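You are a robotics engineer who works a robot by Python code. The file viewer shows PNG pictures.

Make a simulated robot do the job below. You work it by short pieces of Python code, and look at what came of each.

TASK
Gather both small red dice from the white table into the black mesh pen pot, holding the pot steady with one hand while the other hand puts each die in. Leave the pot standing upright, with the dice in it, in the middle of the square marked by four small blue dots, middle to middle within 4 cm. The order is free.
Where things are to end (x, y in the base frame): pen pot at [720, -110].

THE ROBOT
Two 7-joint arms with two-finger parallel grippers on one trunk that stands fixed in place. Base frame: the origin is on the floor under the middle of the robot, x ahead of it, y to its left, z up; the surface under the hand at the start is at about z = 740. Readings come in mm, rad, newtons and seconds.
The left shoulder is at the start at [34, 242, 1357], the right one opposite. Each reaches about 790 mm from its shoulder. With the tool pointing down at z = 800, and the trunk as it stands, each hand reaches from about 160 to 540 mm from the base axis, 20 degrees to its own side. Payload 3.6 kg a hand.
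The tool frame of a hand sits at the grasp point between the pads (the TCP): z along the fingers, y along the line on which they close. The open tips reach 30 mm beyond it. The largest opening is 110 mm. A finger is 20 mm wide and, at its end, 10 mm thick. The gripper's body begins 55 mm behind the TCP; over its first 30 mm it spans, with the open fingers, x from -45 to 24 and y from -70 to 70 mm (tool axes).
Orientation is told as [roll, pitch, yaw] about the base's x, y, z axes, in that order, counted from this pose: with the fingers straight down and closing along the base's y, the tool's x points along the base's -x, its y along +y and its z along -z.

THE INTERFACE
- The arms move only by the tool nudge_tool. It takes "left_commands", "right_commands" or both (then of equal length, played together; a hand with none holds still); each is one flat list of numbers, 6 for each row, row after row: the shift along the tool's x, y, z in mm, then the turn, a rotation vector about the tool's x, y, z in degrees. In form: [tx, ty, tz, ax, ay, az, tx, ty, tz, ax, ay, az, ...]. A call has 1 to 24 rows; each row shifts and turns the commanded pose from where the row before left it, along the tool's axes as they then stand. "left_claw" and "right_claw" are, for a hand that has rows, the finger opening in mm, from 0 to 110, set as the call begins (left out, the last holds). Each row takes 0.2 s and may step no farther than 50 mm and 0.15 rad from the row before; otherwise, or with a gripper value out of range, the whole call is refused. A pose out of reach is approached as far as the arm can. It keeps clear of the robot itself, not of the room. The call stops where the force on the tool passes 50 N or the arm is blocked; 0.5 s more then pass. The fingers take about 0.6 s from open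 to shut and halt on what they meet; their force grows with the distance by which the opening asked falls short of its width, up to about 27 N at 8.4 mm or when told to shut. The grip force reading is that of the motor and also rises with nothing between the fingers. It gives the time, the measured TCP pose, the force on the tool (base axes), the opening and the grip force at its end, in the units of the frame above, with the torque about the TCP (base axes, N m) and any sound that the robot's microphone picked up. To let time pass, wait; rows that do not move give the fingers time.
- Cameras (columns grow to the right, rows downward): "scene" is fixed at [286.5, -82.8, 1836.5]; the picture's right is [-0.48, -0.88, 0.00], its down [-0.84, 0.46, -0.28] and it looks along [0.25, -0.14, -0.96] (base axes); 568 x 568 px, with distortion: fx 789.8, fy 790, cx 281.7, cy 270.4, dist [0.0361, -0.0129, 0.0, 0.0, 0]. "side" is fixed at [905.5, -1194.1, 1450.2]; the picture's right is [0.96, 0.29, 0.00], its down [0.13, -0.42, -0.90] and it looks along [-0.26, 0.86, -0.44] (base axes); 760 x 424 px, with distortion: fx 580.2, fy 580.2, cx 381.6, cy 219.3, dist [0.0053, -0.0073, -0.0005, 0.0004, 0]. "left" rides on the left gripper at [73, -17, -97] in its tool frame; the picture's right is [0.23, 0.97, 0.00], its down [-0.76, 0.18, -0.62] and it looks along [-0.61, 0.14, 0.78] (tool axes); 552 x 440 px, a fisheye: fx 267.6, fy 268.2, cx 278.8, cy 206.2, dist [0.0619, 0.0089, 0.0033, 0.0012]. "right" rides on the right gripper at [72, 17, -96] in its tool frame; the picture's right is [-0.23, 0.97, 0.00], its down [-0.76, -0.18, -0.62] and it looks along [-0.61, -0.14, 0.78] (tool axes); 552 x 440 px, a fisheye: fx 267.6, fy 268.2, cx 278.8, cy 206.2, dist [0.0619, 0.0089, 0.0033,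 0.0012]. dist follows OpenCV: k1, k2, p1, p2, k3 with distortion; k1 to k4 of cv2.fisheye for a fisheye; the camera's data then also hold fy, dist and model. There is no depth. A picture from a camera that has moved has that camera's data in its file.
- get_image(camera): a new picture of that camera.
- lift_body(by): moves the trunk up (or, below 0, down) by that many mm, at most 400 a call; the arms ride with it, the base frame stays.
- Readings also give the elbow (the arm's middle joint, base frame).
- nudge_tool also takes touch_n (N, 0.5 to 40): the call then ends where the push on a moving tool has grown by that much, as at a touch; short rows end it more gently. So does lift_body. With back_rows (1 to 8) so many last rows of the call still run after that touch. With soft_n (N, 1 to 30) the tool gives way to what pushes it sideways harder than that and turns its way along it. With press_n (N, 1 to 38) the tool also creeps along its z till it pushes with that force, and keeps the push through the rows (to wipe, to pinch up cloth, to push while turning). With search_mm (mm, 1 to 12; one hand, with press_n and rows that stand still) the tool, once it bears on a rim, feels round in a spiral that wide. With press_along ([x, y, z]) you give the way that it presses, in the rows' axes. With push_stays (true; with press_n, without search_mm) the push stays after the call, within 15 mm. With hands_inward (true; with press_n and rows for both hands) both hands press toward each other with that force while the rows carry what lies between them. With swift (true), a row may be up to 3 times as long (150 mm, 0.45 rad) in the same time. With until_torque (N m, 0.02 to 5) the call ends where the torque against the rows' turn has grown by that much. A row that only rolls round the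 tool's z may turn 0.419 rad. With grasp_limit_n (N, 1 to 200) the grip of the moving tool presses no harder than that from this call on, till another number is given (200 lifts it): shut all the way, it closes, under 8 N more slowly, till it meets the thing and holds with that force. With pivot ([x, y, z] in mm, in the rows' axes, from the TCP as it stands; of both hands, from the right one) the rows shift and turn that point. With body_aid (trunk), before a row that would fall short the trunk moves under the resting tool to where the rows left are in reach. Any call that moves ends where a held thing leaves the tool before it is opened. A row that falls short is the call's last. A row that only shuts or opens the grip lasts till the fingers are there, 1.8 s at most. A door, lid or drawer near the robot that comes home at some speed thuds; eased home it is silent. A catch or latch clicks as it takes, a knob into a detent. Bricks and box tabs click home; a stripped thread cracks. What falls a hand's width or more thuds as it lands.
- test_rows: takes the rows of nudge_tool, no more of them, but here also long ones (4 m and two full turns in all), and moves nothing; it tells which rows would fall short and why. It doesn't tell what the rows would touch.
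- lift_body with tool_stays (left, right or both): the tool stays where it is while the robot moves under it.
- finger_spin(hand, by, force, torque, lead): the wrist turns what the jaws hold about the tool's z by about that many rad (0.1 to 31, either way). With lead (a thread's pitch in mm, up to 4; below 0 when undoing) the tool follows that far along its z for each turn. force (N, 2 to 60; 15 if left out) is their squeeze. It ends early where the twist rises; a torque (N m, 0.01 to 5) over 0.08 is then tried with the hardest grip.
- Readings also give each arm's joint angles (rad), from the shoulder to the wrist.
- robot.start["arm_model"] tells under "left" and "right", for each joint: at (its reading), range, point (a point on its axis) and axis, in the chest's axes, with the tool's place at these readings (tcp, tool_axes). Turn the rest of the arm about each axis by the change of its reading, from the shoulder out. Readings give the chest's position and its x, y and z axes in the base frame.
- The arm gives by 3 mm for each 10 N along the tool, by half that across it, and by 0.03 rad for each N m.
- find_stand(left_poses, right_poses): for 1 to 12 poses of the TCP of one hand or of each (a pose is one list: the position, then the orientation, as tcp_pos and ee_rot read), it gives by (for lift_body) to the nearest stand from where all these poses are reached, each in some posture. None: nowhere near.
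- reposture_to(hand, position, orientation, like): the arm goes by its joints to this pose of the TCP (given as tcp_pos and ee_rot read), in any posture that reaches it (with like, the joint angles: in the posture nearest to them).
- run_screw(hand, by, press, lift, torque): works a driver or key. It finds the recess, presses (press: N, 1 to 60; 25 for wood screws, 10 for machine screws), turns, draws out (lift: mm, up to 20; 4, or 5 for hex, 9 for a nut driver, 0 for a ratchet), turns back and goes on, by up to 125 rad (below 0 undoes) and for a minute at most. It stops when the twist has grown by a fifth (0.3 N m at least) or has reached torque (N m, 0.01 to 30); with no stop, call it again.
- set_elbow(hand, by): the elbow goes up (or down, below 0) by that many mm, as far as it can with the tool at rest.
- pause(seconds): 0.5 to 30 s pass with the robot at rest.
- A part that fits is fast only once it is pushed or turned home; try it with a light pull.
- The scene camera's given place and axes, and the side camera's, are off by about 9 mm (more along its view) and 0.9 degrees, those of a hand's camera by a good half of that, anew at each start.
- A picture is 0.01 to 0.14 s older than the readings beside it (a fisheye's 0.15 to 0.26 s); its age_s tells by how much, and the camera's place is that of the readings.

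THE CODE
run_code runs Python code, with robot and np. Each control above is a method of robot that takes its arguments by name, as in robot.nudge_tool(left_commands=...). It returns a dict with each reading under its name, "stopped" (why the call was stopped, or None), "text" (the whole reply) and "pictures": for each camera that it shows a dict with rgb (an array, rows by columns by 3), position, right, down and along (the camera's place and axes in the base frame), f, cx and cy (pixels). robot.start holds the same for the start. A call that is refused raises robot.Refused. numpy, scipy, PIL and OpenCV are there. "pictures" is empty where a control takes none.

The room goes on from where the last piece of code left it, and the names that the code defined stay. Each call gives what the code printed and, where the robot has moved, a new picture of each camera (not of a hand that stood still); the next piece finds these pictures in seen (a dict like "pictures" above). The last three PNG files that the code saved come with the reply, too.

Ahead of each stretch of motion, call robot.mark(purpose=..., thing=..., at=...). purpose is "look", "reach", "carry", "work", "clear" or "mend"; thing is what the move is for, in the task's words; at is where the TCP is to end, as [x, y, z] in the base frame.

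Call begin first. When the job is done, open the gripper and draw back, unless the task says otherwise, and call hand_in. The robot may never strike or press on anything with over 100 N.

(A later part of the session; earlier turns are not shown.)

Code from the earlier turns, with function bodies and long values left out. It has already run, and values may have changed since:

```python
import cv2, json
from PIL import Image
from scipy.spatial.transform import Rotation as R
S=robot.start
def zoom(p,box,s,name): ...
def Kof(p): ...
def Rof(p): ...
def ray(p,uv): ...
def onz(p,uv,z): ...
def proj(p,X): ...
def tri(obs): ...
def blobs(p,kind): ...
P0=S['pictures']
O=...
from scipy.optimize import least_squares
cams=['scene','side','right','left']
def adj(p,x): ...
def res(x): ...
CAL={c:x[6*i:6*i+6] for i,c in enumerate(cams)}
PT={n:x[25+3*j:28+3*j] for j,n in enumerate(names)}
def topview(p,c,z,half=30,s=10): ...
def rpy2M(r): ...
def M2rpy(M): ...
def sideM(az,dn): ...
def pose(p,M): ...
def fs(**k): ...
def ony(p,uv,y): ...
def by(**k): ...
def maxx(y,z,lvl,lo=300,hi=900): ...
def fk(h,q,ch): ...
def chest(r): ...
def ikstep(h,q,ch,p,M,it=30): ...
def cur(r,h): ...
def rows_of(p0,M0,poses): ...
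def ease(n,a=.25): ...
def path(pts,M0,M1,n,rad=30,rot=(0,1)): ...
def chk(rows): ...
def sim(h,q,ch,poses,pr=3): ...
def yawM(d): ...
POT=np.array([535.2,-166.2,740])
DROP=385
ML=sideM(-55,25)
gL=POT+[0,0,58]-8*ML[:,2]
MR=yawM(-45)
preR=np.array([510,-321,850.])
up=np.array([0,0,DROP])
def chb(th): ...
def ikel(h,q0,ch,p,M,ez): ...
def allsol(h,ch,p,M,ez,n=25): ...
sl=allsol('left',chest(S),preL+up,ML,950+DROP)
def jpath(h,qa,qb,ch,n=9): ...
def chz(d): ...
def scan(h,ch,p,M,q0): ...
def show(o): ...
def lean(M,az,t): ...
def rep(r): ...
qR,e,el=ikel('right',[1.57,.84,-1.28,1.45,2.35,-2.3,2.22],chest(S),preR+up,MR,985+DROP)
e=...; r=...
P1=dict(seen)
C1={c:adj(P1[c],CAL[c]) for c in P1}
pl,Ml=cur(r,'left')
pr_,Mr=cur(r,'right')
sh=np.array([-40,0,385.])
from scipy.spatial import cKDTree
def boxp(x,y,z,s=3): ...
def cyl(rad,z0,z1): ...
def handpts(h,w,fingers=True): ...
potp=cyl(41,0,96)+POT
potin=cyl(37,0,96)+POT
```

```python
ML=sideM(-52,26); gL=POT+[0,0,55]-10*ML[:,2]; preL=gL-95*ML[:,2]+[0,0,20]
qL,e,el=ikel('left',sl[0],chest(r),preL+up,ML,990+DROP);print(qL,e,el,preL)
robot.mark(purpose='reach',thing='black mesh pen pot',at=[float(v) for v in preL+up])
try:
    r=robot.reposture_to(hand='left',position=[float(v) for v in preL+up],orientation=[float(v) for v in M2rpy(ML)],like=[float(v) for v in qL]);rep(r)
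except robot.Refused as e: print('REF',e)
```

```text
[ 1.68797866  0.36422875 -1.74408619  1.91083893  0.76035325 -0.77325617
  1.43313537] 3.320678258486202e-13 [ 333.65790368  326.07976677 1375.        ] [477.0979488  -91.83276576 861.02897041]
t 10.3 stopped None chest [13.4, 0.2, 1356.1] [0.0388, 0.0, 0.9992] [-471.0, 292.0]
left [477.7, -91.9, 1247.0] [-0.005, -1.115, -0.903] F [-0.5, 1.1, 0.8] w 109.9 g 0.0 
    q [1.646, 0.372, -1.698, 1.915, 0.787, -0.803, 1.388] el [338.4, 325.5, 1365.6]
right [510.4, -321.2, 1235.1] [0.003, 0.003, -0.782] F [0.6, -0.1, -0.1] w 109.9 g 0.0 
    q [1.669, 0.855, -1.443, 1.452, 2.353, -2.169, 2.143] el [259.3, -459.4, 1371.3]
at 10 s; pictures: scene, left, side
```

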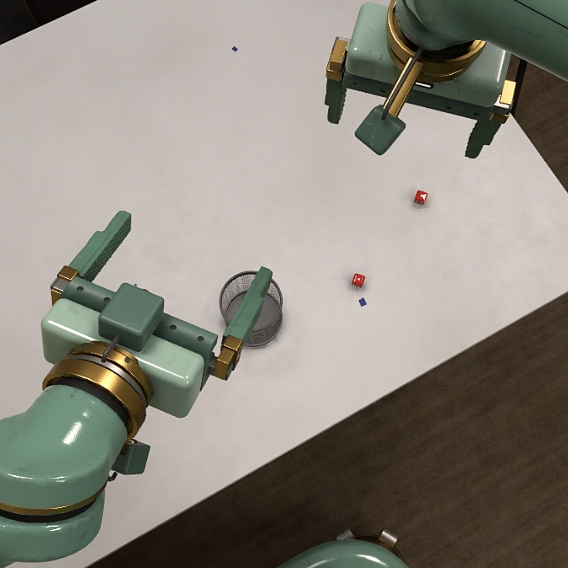

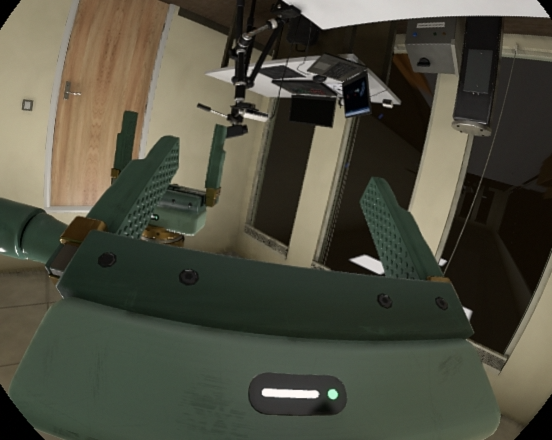

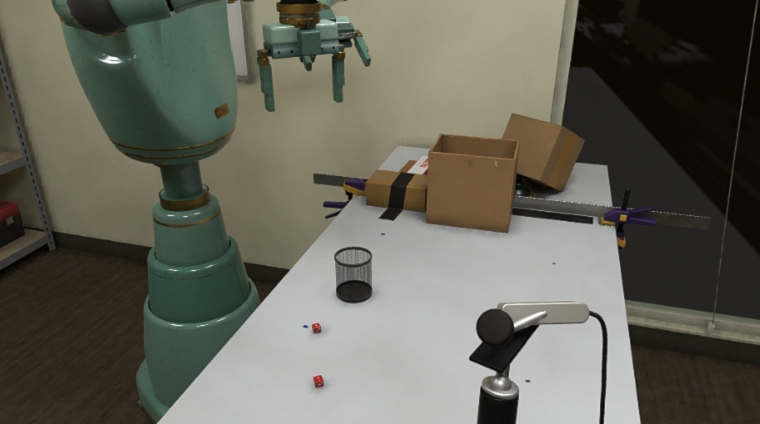

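```python
robot.mark(purpose='reach',thing='black mesh pen pot',at=[float(v) for v in preL])
r=robot.lift_body(by=-385);rep(r);print(r['text'][-300:])
```

```text
t 15.2 stopped the arm was blocked (left forearm on something outside, ahead, 0.81 m up); the commanded pose is now the measured one chest [123.0, 0.2, 1015.1] [0.3406, -0.0004, 0.9402] [-128.0, 636.0]
left [478.6, -91.3, 895.5] [0.0, -1.107, -0.902] F [0.7, -0.3, -0.4] w 109.9 g 0.1 
    q [1.44, 0.307, -1.262, 2.267, 0.867, -1.477, 1.323] el [418.8, 307.7, 875.6]
right [510.5, -321.1, 881.3] [-0.006, 0.008, -0.784] F [0.6, -0.1, -0.3] w 109.9 g 0.1 
    q [2.084, 1.131, -1.567, 1.95, 2.414, -2.091, 2.323] el [298.2, -511.4, 1033.6]
t (down, up): [-128.0, 636.0]
chest position: [123.0, 0.2, 1015.1]
chest axes: [[0.9402, 0.0002, -0.3406], [-0.0001, 1.0, 0.0004], [0.3406, -0.0004, 0.9402]]
stops so far: 1
stopped: the arm was blocked (left forearm on something outside, ahead, 0.81 m up); the commanded pose is now the measured one
at 15 s; pictures: scene, right, left, side
```

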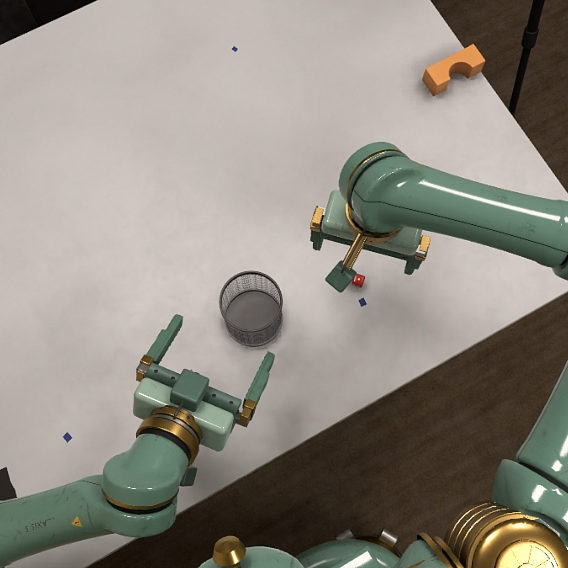

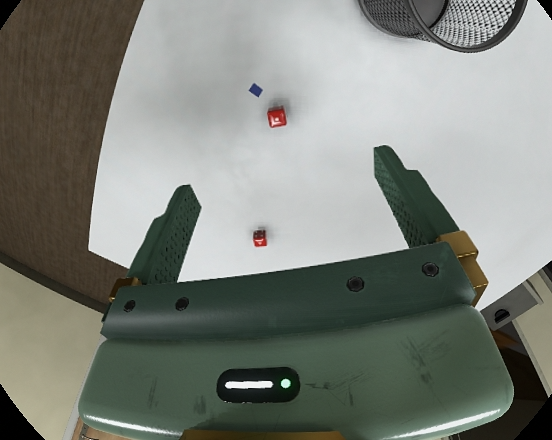

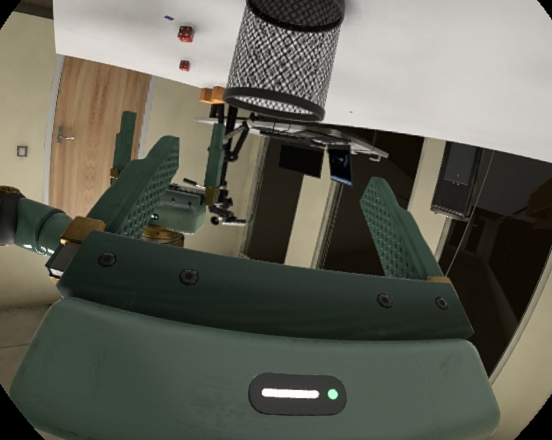

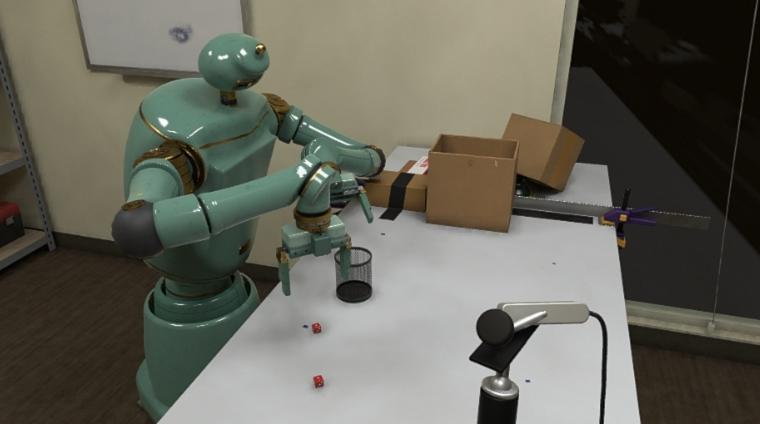

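```python
P2=dict(seen); r2=r
robot.mark(purpose='mend',thing='left elbow clear of the box',at=[float(v) for v in r['left_tcp_pos']])
r=robot.set_elbow(hand='left',by=150);rep(r)
a=P0['side']['rgb'][130:240,300:470];b=robot.get_image(camera='side')['pictures']['side']['rgb'][130:240,300:470]
Image.fromarray(np.vstack([a,b])).resize((170*5,220*5),Image.BICUBIC).save('a.png')
```

```text
t 16.4 stopped None chest [123.5, 0.0, 1013.6] [0.3425, -0.0003, 0.9395] [-128.0, 636.0]
left [480.8, -92.0, 891.8] [-0.01, -1.108, -0.894] F [-0.4, -1.4, 0.0] w 109.9 g 0.2 
    q [1.972, 0.347, -1.726, 2.269, 0.737, -1.192, 1.772] el [446.3, 317.5, 1019.0]
right [511.6, -320.7, 879.7] [-0.006, 0.008, -0.784] F [0.6, 0.1, 0.3] w 109.9 g 0.1 
    q [2.086, 1.131, -1.567, 1.95, 2.416, -2.093, 2.325] el [298.6, -511.9, 1033.6]
at 16 s; pictures: scene, side, a.png
```

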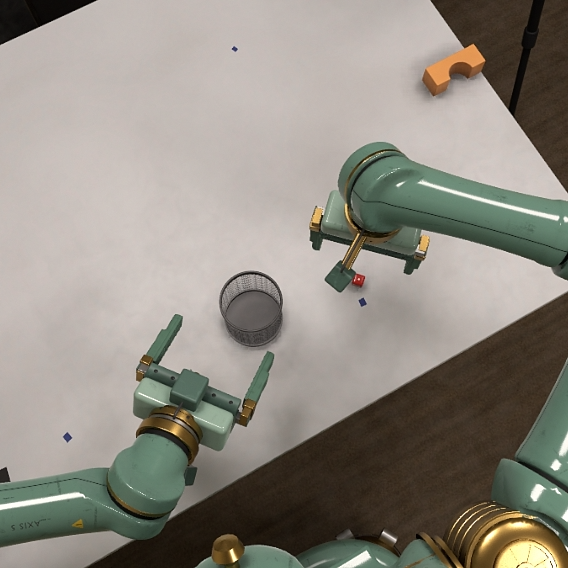

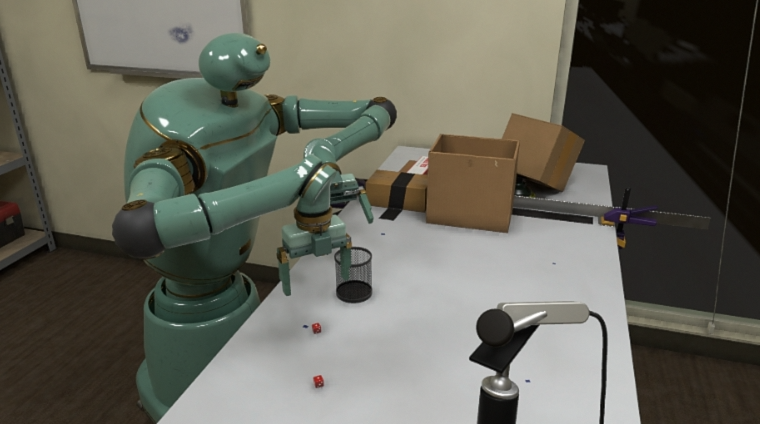

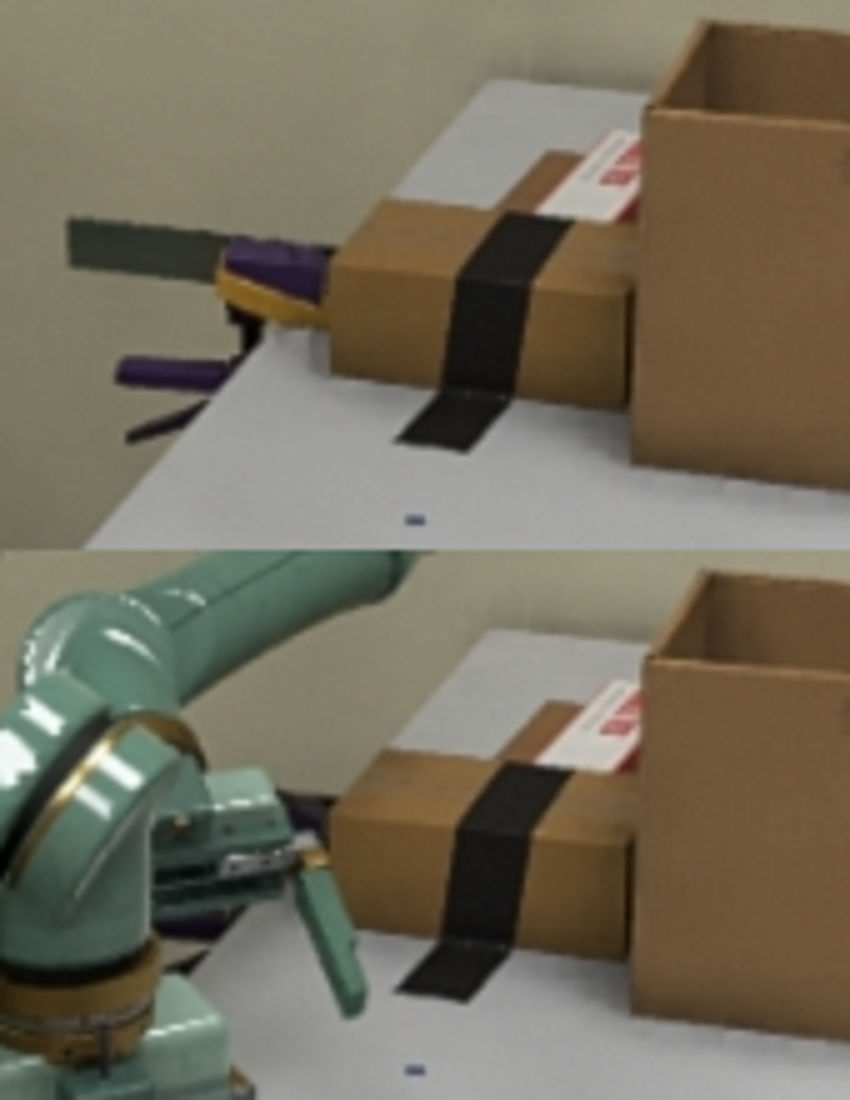

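```python
def snap(*cs): return {c:robot.get_image(camera=c)['pictures'][c] for c in cs}
P3=snap('left','right','scene','side');r3=r
for k,p in (('r1',P1['right']),('r3',P3['right']),('l3',P3['left'])): print(k,blobs(p,'red')[:8],blobs(p,'blue')[:8])
def over(p,pts,box,s,name=None,col=(255,0,255)):
    im=np.array(Image.fromarray(p['rgb']).crop(box).resize((int((box[2]-box[0])*s),int((box[3]-box[1])*s)),Image.BICUBIC))
    for u,v in proj(p,pts): cv2.circle(im,(int(round((u+.5-box[0])*s)),int(round((v+.5-box[1])*s))),2,col,-1)
    if name: Image.fromarray(im).save(name)
    return im
def ring(c,rad,z,n=48): return np.array([[c[0]+rad*np.cos(a),c[1]+rad*np.sin(a),z] for a in np.linspace(0,6.283,n,endpoint=False)])
def tips(r,h,w=None):
    p,M=cur(r,h);w=r[h+'_gripper_width'];return np.array([[x,y*w/2,30] for y in (-1,1) for x in (10,-10)])@M.T+p
def cube(c,yaw,a=16):
    return np.array([[x,y,z] for x in (-1,1) for y in (-1,1) for z in (-1,1)])*a/2@R.from_euler('z',yaw,degrees=True).as_matrix().T+c
for h,n in (('right','a.png'),('left','b.png')):
    over(adj(P3[h],CAL[h]),np.vstack([tips(r,h),ring(POT,41,834),ring(POT,41,741),cube(PT['die1'],-45),cube(PT['die2'],-48),PT['dotNR']]),(140,0,540,260),3.2,n)
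```

```text
r1 [([277.4, 61.6], 40), ([269.0, 128.9], 21)] [([523.5, 43.5], 4), ([268.6, 50.3], 31), ([405.2, 163.2], 6)]
r3 [([275.9, 116.4], 224), ([258.6, 240.6], 111)] [([254.3, 89.4], 120)]
l3 [([184.6, 36.8], 67), ([183.7, 66.0], 19)] [([167.6, 16.8], 22), ([344.5, 162.5], 6), ([341.6, 178.5], 72)]
at 16 s; pictures: a.png, b.png
```

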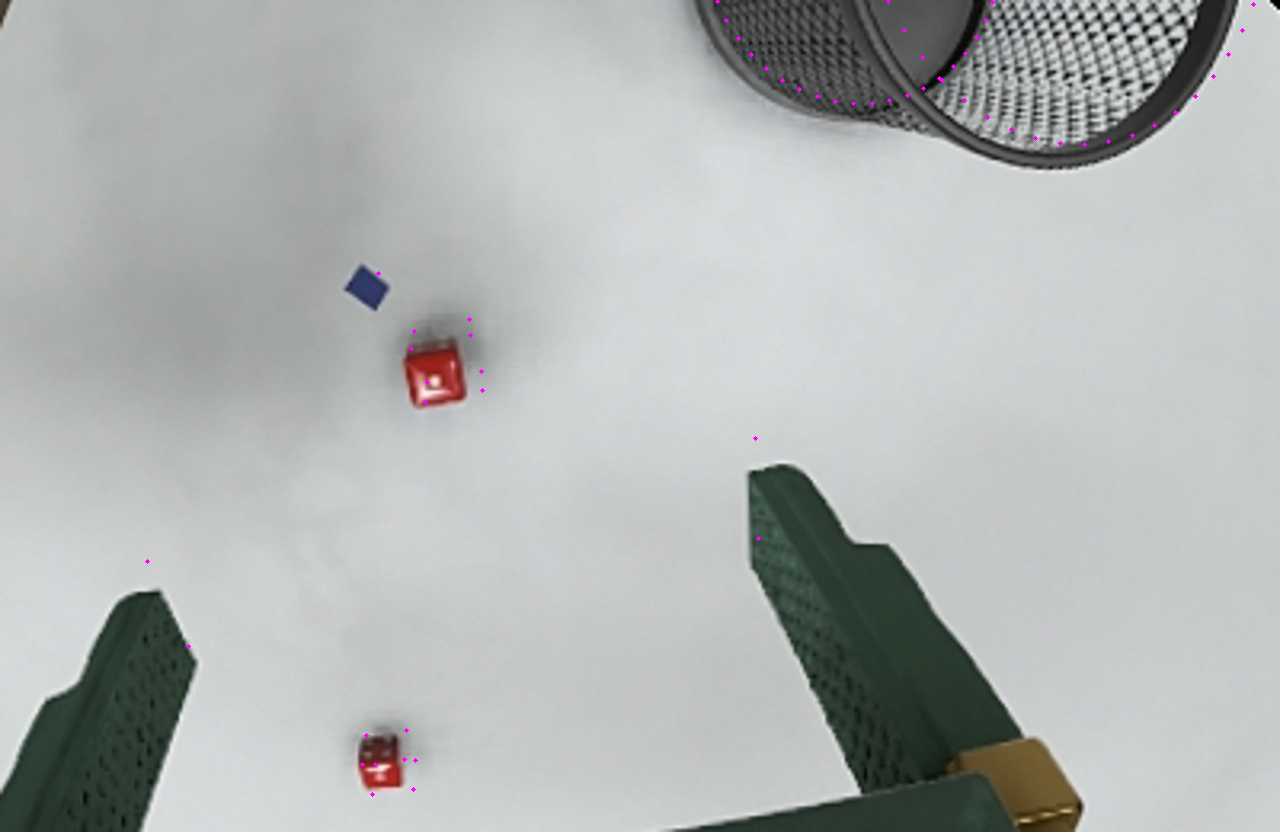

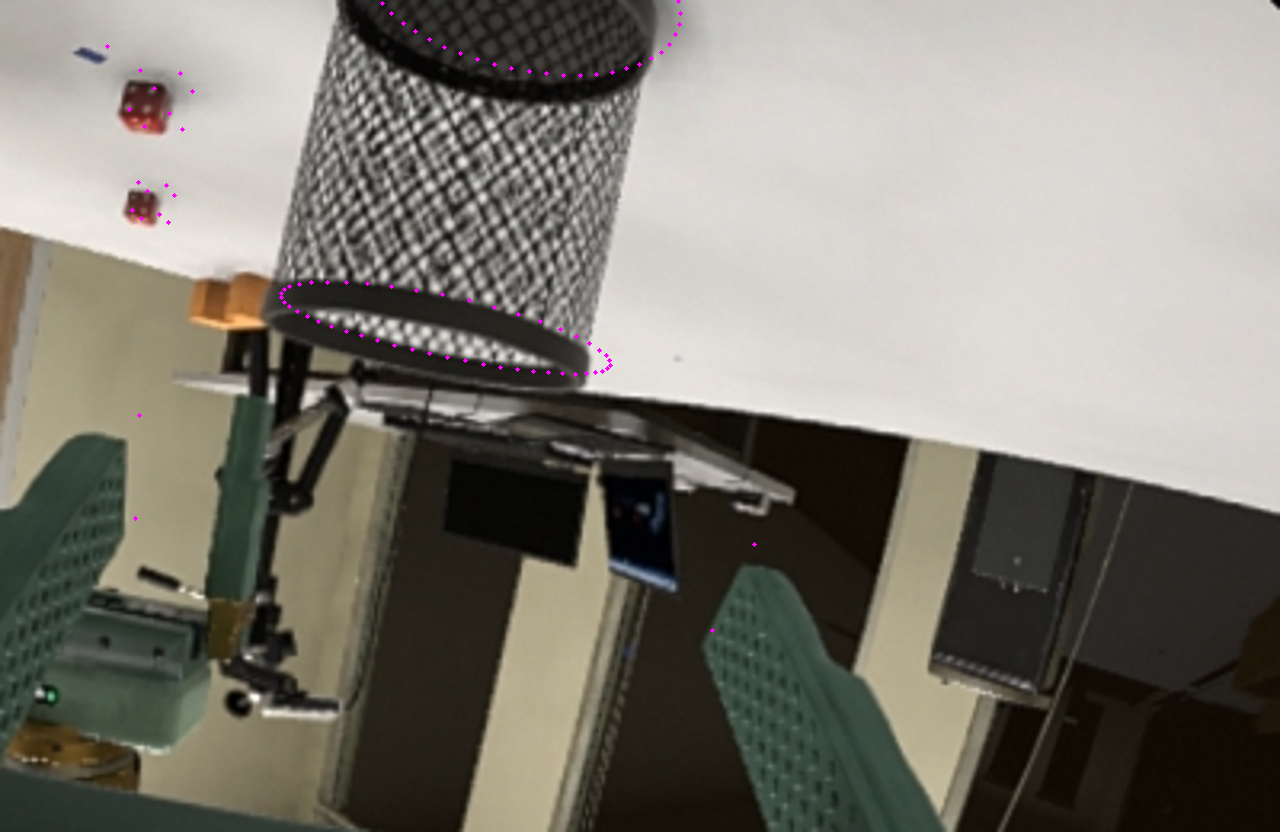

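```python
def zz(u,v,box=(140,0),s=3.2): return (box[0]+u/s-.5,box[1]+v/s-.5)
V={'scene':('scene',P0['scene']),'side':('side',P0['side']),'right':('right',P0['right']),'left':('left',P0['left']),'r1':('right',P1['right']),'r3':('right',P3['right']),'l3':('left',P3['left'])}
O['dotNR'].update(r1=(268.6,50.2),r3=(254.3,89.4),l3=(167.7,16.8));O['dotFL'].update(r1=(523.6,43.4));O['dotFR'].update(r1=(405.2,163.2),l3=zz(678,358))
O['die1'].update(r1=(277.9,61.2),r3=zz(435,372),l3=zz(145,107));O['die2'].update(r1=(268.6,128.8),r3=zz(381,762),l3=zz(142,207))
O['potTop'].update(l3=zz(428,345))
FIX=[('r3',X,uv,.8) for X,uv in zip(tips(r3,'right'),[zz(160,590),zz(197,663),zz(749,471),zz(750,565)])]+[('l3',X,uv,.8) for X,uv in zip(tips(r3,'left'),[zz(126,438),zz(125,535),zz(742,566),zz(704,645)])]
RIM=[('r3',zz(*u)) for u in [(1050,168),(1150,142),(1205,85),(1238,10),(960,143),(885,75),(853,5)]]+[('scene',zz(*u,(200,170),4.4)) for u in [(85,577),(365,577),(225,442),(225,713)]]+[('l3',zz(263,315)),('l3',zz(589,378))]
def bundle():
    names=list(O);vs=[v for v in V if V[v][0] in('left','right')];nv=len(vs)
    def cam(x):
        C={}
        for v,(c,p) in V.items():
            i=cams.index(c);d=x[6*i:6*i+6].copy()
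            if v in vs: k=26+3*len(names)+6*vs.index(v);d+=x[k:k+6]
            C[v]=adj(p,d)
        return C
    def res(x):
        r=[];C=cam(x)
        for i,c in enumerate(cams):
            s=1 if i<2 else .55
            r+=list(x[6*i:6*i+3]/(s*np.array([5,5,9])))+list(x[6*i+3:6*i+6]/(s*np.radians(.55)))
        r+=list((x[26+3*len(names):].reshape(-1,6)/[.8,.8,.8,.003,.003,.003]).ravel())
        zt=x[24]; r.append((zt-740)/4)
        for j,n in enumerate(names):
            X=x[26+3*j:29+3*j]
            for c,uv in O[n].items(): r+=list((proj(C[c],X)[0]-uv)/(.5 if 'dot' in n else .8 if 'die' in n else 2))
            if 'dot' in n: r.append((X[2]-zt)/.3)
            if 'die' in n: r.append((X[2]-zt-8)/1.)
            if n=='potTop':
                for v,uv in RIM:
                    P=proj(C[v],ring(X,x[25],X[2],720));d=P-uv;k=np.argmin((d**2).sum(1));t=P[(k+1)%720]-P[k-1];r.append((d[k,0]*t[1]-d[k,1]*t[0])/np.linalg.norm(t)/.8)
        for v,X,uv,s in FIX: r+=list((proj(C[v],X)[0]-uv)/s)
        return np.array(r)
    x0=np.concatenate([np.concatenate([CAL[c] for c in cams]),[740,41]]+[PT[n] for n in names]+[np.zeros(6*nv)])
    s=least_squares(res,x0,x_scale='jac',loss='soft_l1',max_nfev=40);x=s.x
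    print('cost',s.cost,'table',x[24],'rad',x[25])
    for i,c in enumerate(cams): CAL[c]=x[6*i:6*i+6];print(c,CAL[c][:3].round(1),np.degrees(CAL[c][3:]).round(2))
    for j,n in enumerate(names): PT[n]=x[26+3*j:29+3*j];print(n,PT[n].round(1))
    print('mid',np.mean([PT[n] for n in PT if 'dot' in n],0));return cam(x),x[24],x[25]
CC,ZT,RAD=bundle()
for h,n,v in (('right','a.png','r3'),('left','b.png','l3')):
    over(CC[v],np.vstack([tips(r,h),ring(PT['potTop'],RAD,PT['potTop'][2]),ring(PT['potTop'],RAD,ZT+1),cube(PT['die1'],-45),cube(PT['die2'],-48),PT['dotNR']]),(140,0,540,260),3.2,n)
Image.fromarray(np.hstack([topview(CC['r3'],PT[d],ZT+16,20,12) for d in ['die1','die2']])).save('c.png')
```

```text
cost 15.72205663425217 table 739.8228042856396 rad 41.068448250861856
scene [-0.7  0.5 13.5] [-0.06 -0.13  0.54]
side [ 0.2  0.4 -2.9] [0.01 0.29 0.07]
right [ -0.3  -5.5 -11.6] [-0.01 -0.1  -0.24]
left [ 2.1 -2.3 -1.4] [ 0.07 -0.24  0.1 ]
dotNR [ 477.  -312.1  739.9]
dotNL [509.3 130.  739.8]
dotFR [ 922.8 -346.   739.8]
dotFL [953.2 100.4 739.8]
die1 [ 505.2 -321.1  747.9]
die2 [ 568.6 -464.1  747.6]
potTop [ 531.8 -167.1  834.4]
potBot [ 530.5 -165.6  741.5]
mid [ 715.5929272  -106.91283613  739.82618015]
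at 16 s; pictures: a.png, b.png, c.png
```

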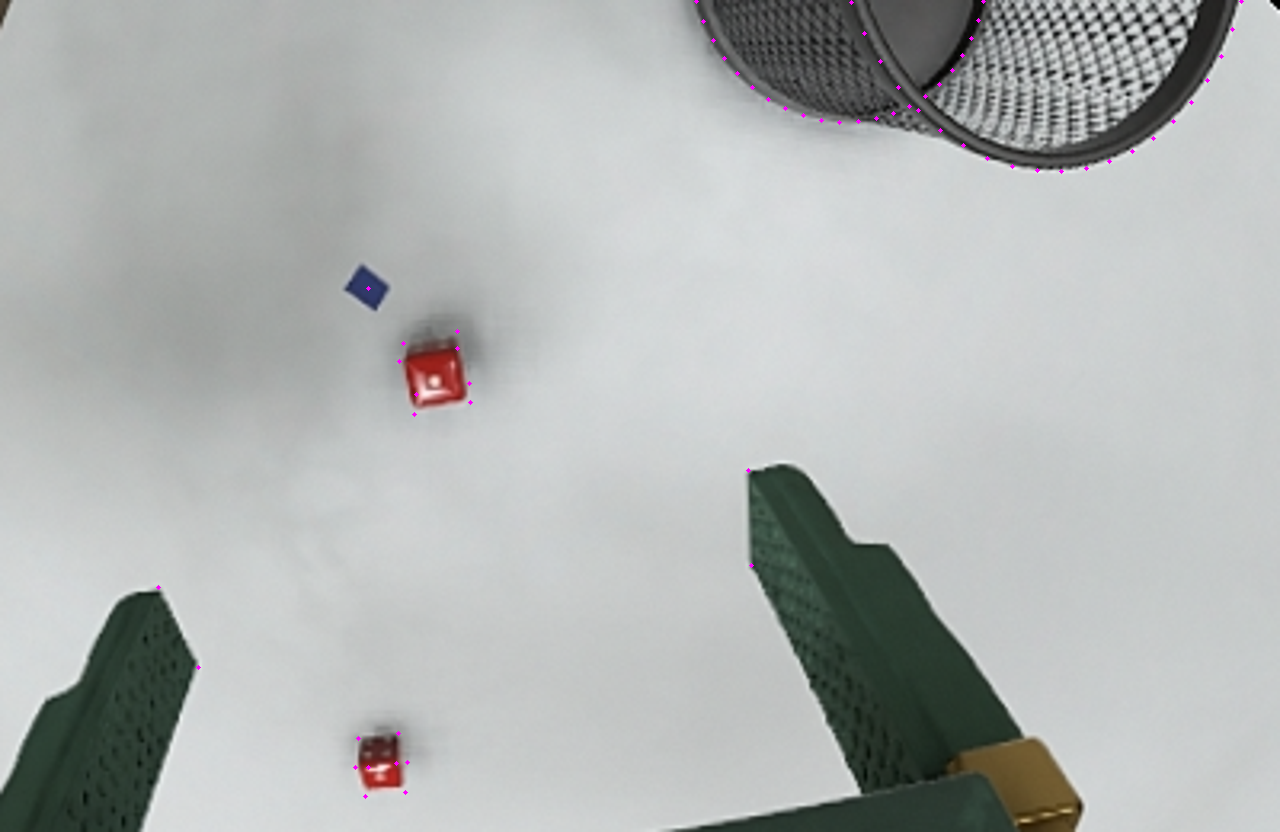

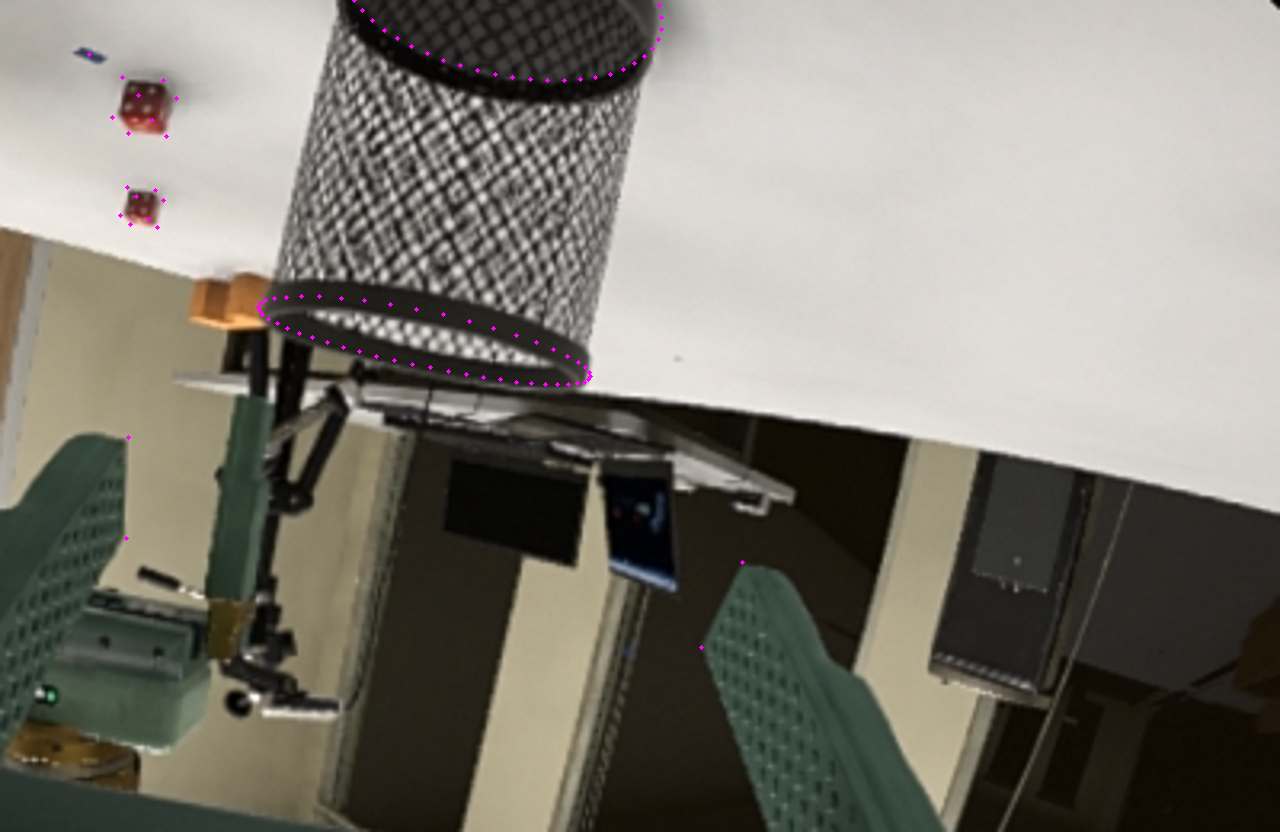

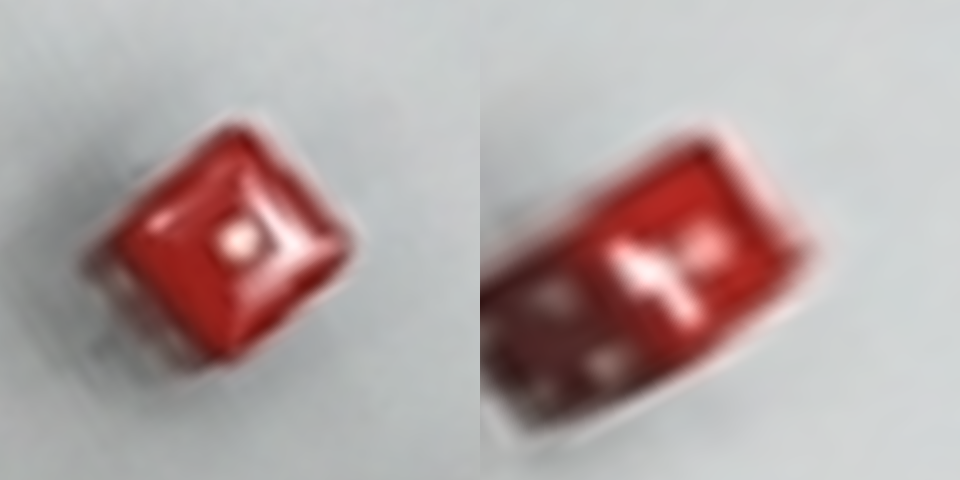

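```python
POT=np.array([531.4,-167.0,740]); gL=POT+[0,0,55]-10*ML[:,2]
D1=np.array([505.2,-321.1,773.5]);M1=yawM(-47)
def go(L=None,Rr=None,n=6,hold=0,test=True,rad=30,**k):
    global r
    a={}
    for h,s in (('left',L),('right',Rr)):
        if s is None: continue
        p,M=cur(r,h);P=path([p]+list(s[0]),M,s[1],n,rad=rad,rot=s[2] if len(s)>2 else (0,1));a[h+'_commands']=rows_of(p,M,P)+[0.]*6*hold
        c=chk(a[h+'_commands']);assert c[0]<=50 and c[1]<=.15,c
        q=np.array(r[h+'_joint angles'])
        for pp,MM in P: q,e=ikstep(h,q,chest(r),pp,MM)
        print('pred',h,c,q.round(2),fk(h,q,chest(r))[2][3].round(0))
    if test:
        t=robot.test_rows(**a)['text'];print(t);assert t.startswith('every row')
    r=robot.nudge_tool(**a,**k);rep(r)
    if 'sound' in r['text'] or 'heard' in r['text']: print(r['text'][-250:])
midL=gL-42*ML[:,2]+[0,0,14]
robot.mark(purpose='reach',thing='black mesh pen pot',at=[float(v) for v in gL])
go(L=([midL],ML),Rr=([D1+[0,0,38]],M1),n=5,right_claw=45)
```

```text
pred left (np.float64(18.8), np.float64(0.003)) [ 1.82  0.23 -1.79  2.06  0.53 -1.1   1.74] [450. 284. 969.]
pred right (np.float64(17.3), np.float64(0.01)) [ 1.91  1.16 -1.57  2.01  2.17 -1.9   2.27] [ 292. -517. 1005.]
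every row is in reach
t 18.4 stopped None chest [123.8, 0.9, 1014.4] [0.3418, -0.0002, 0.9398] [-128.0, 636.0]
left [502.9, -129.6, 833.1] [-0.001, -1.109, -0.91] F [0.7, 0.6, -1.9] w 109.9 g 0.0 
    q [1.824, 0.234, -1.791, 2.061, 0.546, -1.094, 1.731] el [450.0, 285.6, 970.9]
right [506.2, -322.0, 813.8] [0.002, -0.001, -0.818] F [0.5, -0.5, 0.7] w 45.6 g 0.0 
    q [1.908, 1.168, -1.573, 2.014, 2.166, -1.895, 2.274] el [291.0, -516.6, 1006.2]
at 18 s; pictures: scene, right, left, side
```

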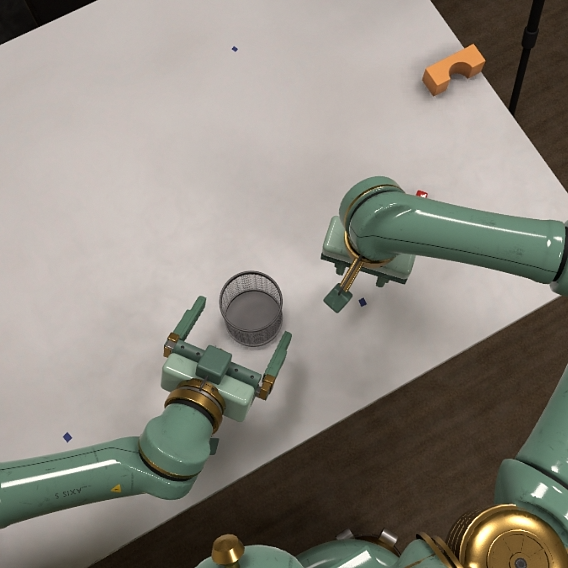

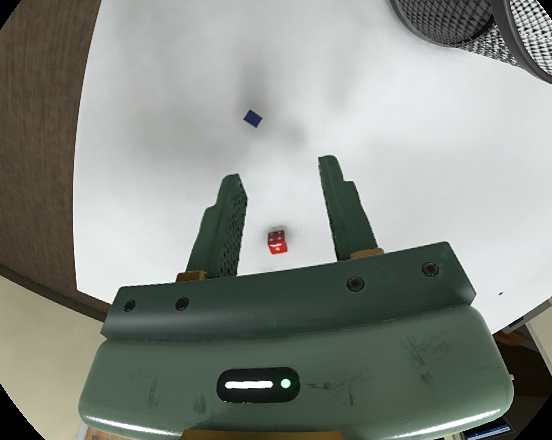

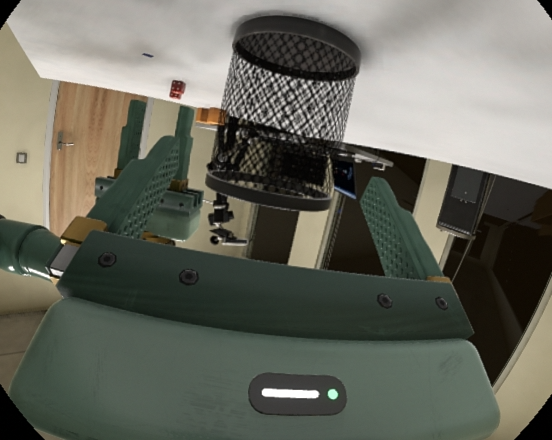

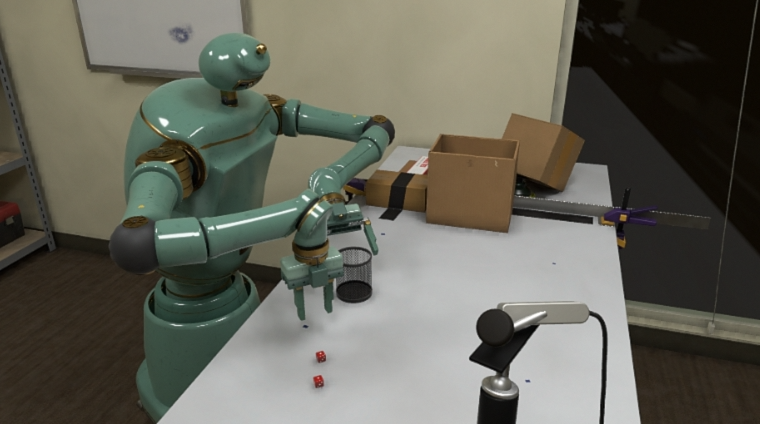

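```python
print(r['text'][-200:])
P4=snap('left','right','scene','side');r4=r;C4={c:adj(P4[c],CAL[c]) for c in P4}
for k,p in P4.items(): print(k,blobs(p,'red')[:8],blobs(p,'blue')[:6])
print(tri([(C4['right'],(277,241)),(C4['side'],(320.4,356.2)),(C4['left'],(177,87))]),onz(C4['right'],(277,241),748),onz(C4['side'],(320.4,356.2),748))
over(C4['right'],np.vstack([tips(r,'right'),PT['dotNR']]),(200,90,380,280),5,'a.png')
over(C4['left'],np.vstack([tips(r,'left'),ring(POT,RAD,834.4),ring(POT,RAD,ZT+1),cube(PT['die2'],-53),PT['dotNR']]),(120,0,420,240),4,'b.png')
zoom(P4['side'],(280,310,360,400),10,'c.png')
```

```text
f: [0.698, -5.76]
trunk travel left (down, up): [-128.0, 636.0]
chest position: [123.8, 0.9, 1014.4]
chest axes: [[0.9398, 0.0, -0.3418], [0.0, 1.0, 0.0002], [0.3418, -0.0002, 0.9398]]
stops so far: 1
left [([175.4, 92.4], 74)] [([349.7, 174.7], 3), ([345.2, 191.2], 68), ([339.0, 210.5], 2)]
right [([277.3, 245.5], 236)] [([252.4, 118.3], 171), ([500.3, 293.3], 10), ([488.3, 432.3], 289)]
scene [([456.5, 63.0], 2), ([461.0, 62.0], 3), ([466.0, 63.3], 3), ([421.2, 193.0], 37)] [([234.1, 48.6], 17), ([362.2, 301.8], 27), ([67.1, 436.9], 50)]
side [([425.0, 172.2], 4), ([7.2, 208.7], 83), ([320.2, 355.1], 51), ([317.8, 379.8], 61)] [([615.7, 213.0], 114), ([647.5, 208.0], 2), ([642.6, 220.4], 95), ([305.0, 326.0], 1), ([527.5, 380.8], 10)]
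(array([ 546.4, -399.8,  748. ]), [0.6, 0.6, 0.9]) [ 545.78595434 -399.05306278  748.        ] [ 547.09201791 -400.37432441  748.        ]
at 18 s; pictures: a.png, b.png, c.png
```

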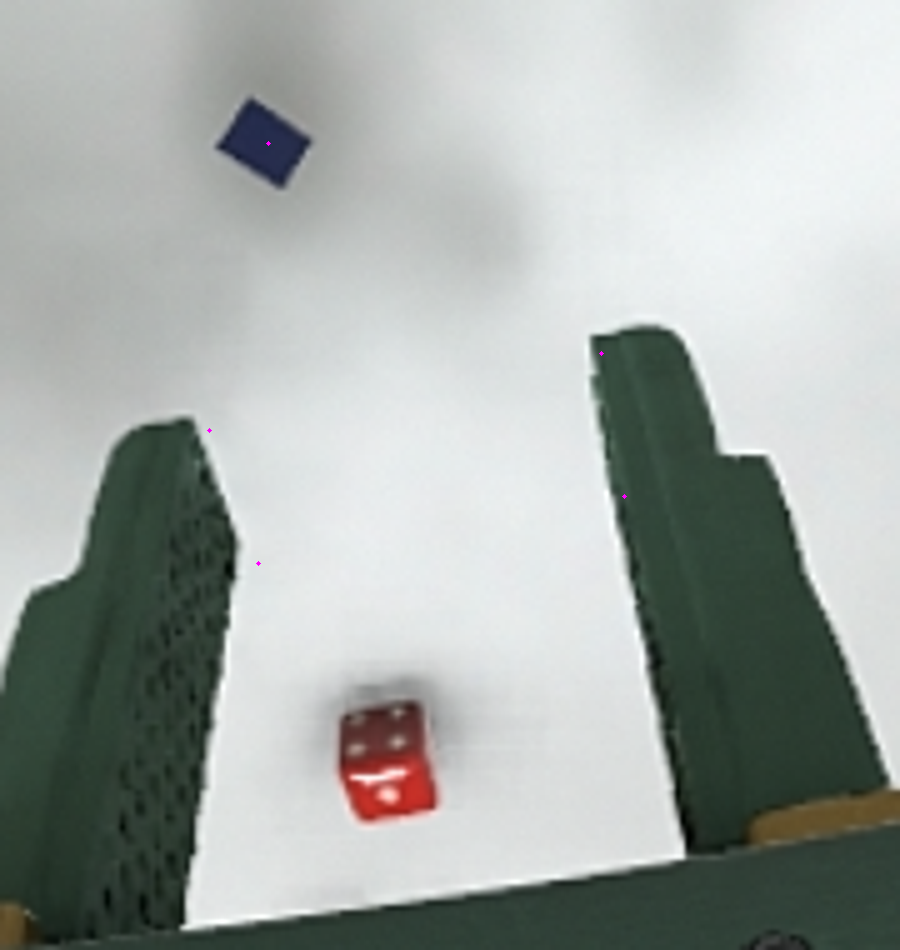

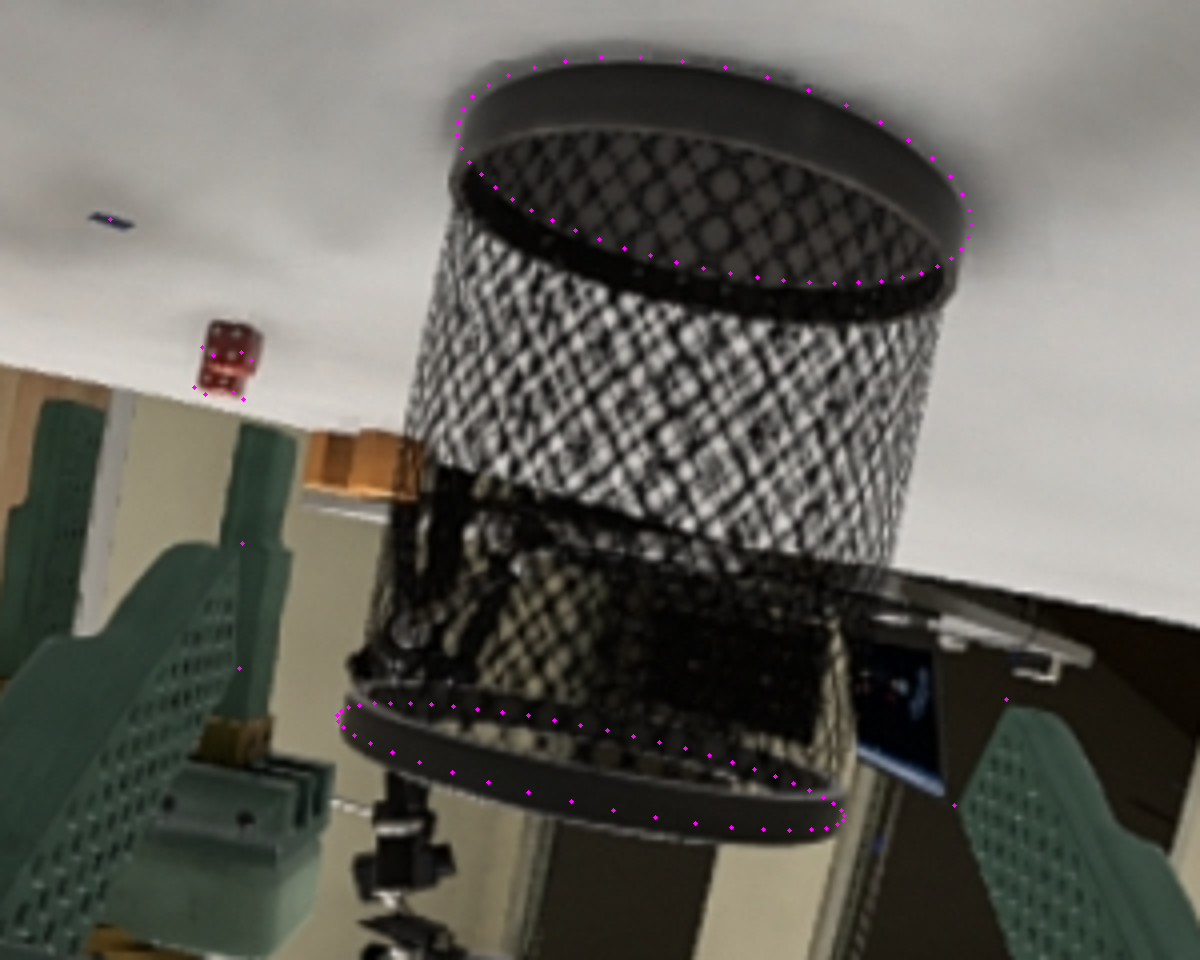

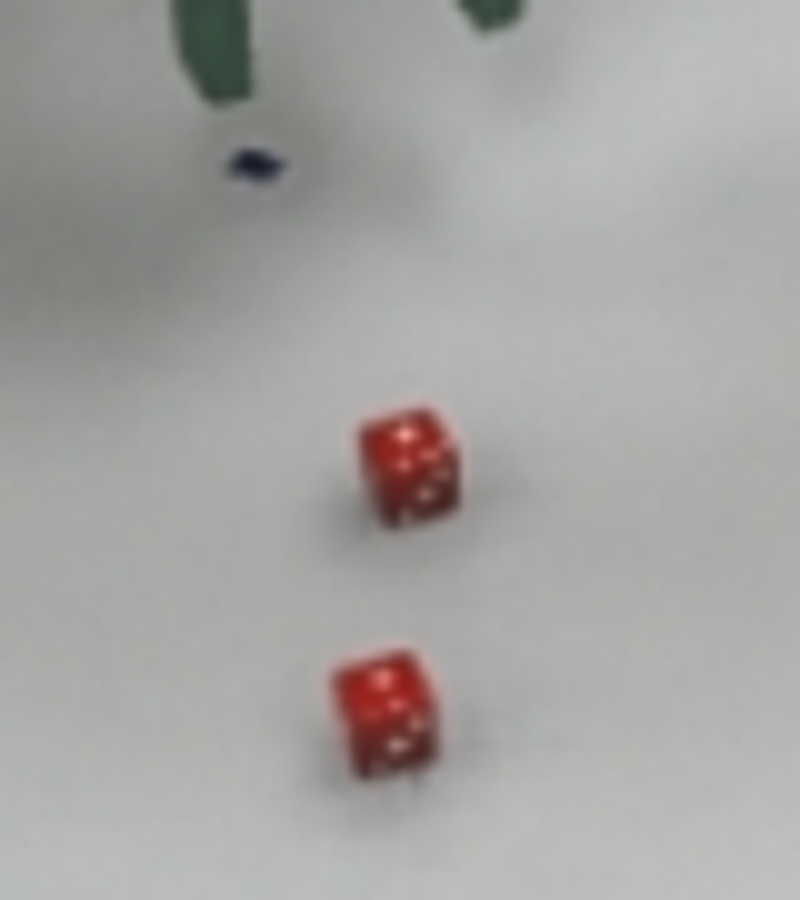

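```python
print(r['text'])
for p in (P0,P3,P4): print(p['right']['position'],p['right']['along'])
for rr_,p in ((S,P0),(r3,P3),(r4,P4)):
    for h in ('left','right'):
        a,M=cur(rr_,h);print(h,(M.T@(p[h]['position']-a)).round(1),(M.T@p[h]['along']).round(4))
```

```text
time_s: 18.4
left_tcp_pos: [502.9, -129.6, 833.1]
left_ee_rot: [-0.001, -1.109, -0.91]
left_force: [0.7, 0.6, -1.9]
left_ft_torque: [0.01, 0.04, 0.01]
left_gripper_width: 109.9
left_grip_force: 0.0
left_joint angles: [1.824, 0.234, -1.791, 2.061, 0.546, -1.094, 1.731]
left_elbow: [450.0, 285.6, 970.9]
right_tcp_pos: [506.2, -322.0, 813.8]
right_ee_rot: [0.002, -0.001, -0.818]
right_force: [0.5, -0.5, 0.7]
right_ft_torque: [0.02, -0.01, -0.01]
right_gripper_width: 45.6
right_grip_force: 0.0
right_joint angles: [1.908, 1.168, -1.573, 2.014, 2.166, -1.895, 2.274]
right_elbow: [291.0, -516.6, 1006.2]
left joints allow a turn about the tool's z of: [6.283, -2.618]
right joints allow a turn about the tool's z of: [0.698, -5.76]
trunk travel left (down, up): [-128.0, 636.0]
chest position: [123.8, 0.9, 1014.4]
chest axes: [[0.9398, 0.0, -0.3418], [0.0, 1.0, 0.0002], [0.3418, -0.0002, 0.9398]]
stops so far: 1
[ 329.9 -386.2 1202.1] [ 0.6067 -0.1408 -0.7824]
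[ 473.9 -259.2  976.3] [ 0.3193 -0.5285 -0.7865]
[ 466.7 -258.1  908.9] [ 0.3133 -0.5407 -0.7807]
left [ 74.7 -16.7 -98.2] [-0.6065  0.1417  0.7823]
right [ 72.7  17.6 -97.1] [-0.6067 -0.1416  0.7823]
left [ 72.2 -17.2 -99.3] [-0.6083  0.1439  0.7806]
right [ 70.9  16.4 -96.1] [-0.6056 -0.1441  0.7826]
left [  72.6  -16.4 -100. ] [-0.6091  0.1409  0.7805]
right [ 73.5  15.1 -95.1] [-0.608  -0.1426  0.781 ]
at 18 s; pictures: none, as the robot has not moved
```

```python
D1=np.array([546.3,-399.7,774.]);M1=yawM(-48)
robot.mark(purpose='reach',thing='black mesh pen pot',at=[float(v) for v in gL])
go(L=([gL],ML),Rr=([D1+[0,0,28]],M1),n=6)
P5=snap('left','right','scene','side');r5=r;C5={c:adj(P5[c],CAL[c]) for c in P5}
over(C5['right'],np.vstack([tips(r,'right'),cube([546.3,-399.7,748],-48),cube(PT['die2'],-53)]),(200,90,380,280),5,'a.png')
over(C5['left'],np.vstack([tips(r,'left'),ring(POT,RAD,834.4),ring(POT,RAD,ZT+1),PT['dotNR']]),(120,0,440,300),3.3,'b.png');
```

```text
pred left (np.float64(10.5), np.float64(0.002)) [ 1.75  0.13 -1.82  1.86  0.45 -0.99  1.71] [449. 255. 948.]
pred right (np.float64(18.3), np.float64(0.004)) [ 1.86  1.2  -1.54  1.73  2.14 -1.88  1.97] [ 283. -521. 1000.]
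every row is in reach
t 20.0 stopped None chest [123.8, 1.0, 1014.1] [0.3419, -0.0001, 0.9397] [-128.0, 636.0]
left [525.0, -160.0, 798.8] [0.007, -1.119, -0.92] F [-1.1, 0.2, -0.3] w 109.9 g 0.1 
    q [1.745, 0.136, -1.815, 1.866, 0.443, -0.993, 1.702] el [450.5, 254.9, 950.0]
right [543.9, -398.6, 801.9] [0.001, 0.002, -0.836] F [-0.7, 0.0, -0.2] w 45.6 g 0.1 
    q [1.848, 1.199, -1.532, 1.733, 2.143, -1.878, 1.97] el [283.7, -520.8, 999.3]
at 20 s; pictures: scene, right, left, side, a.png, b.png
```

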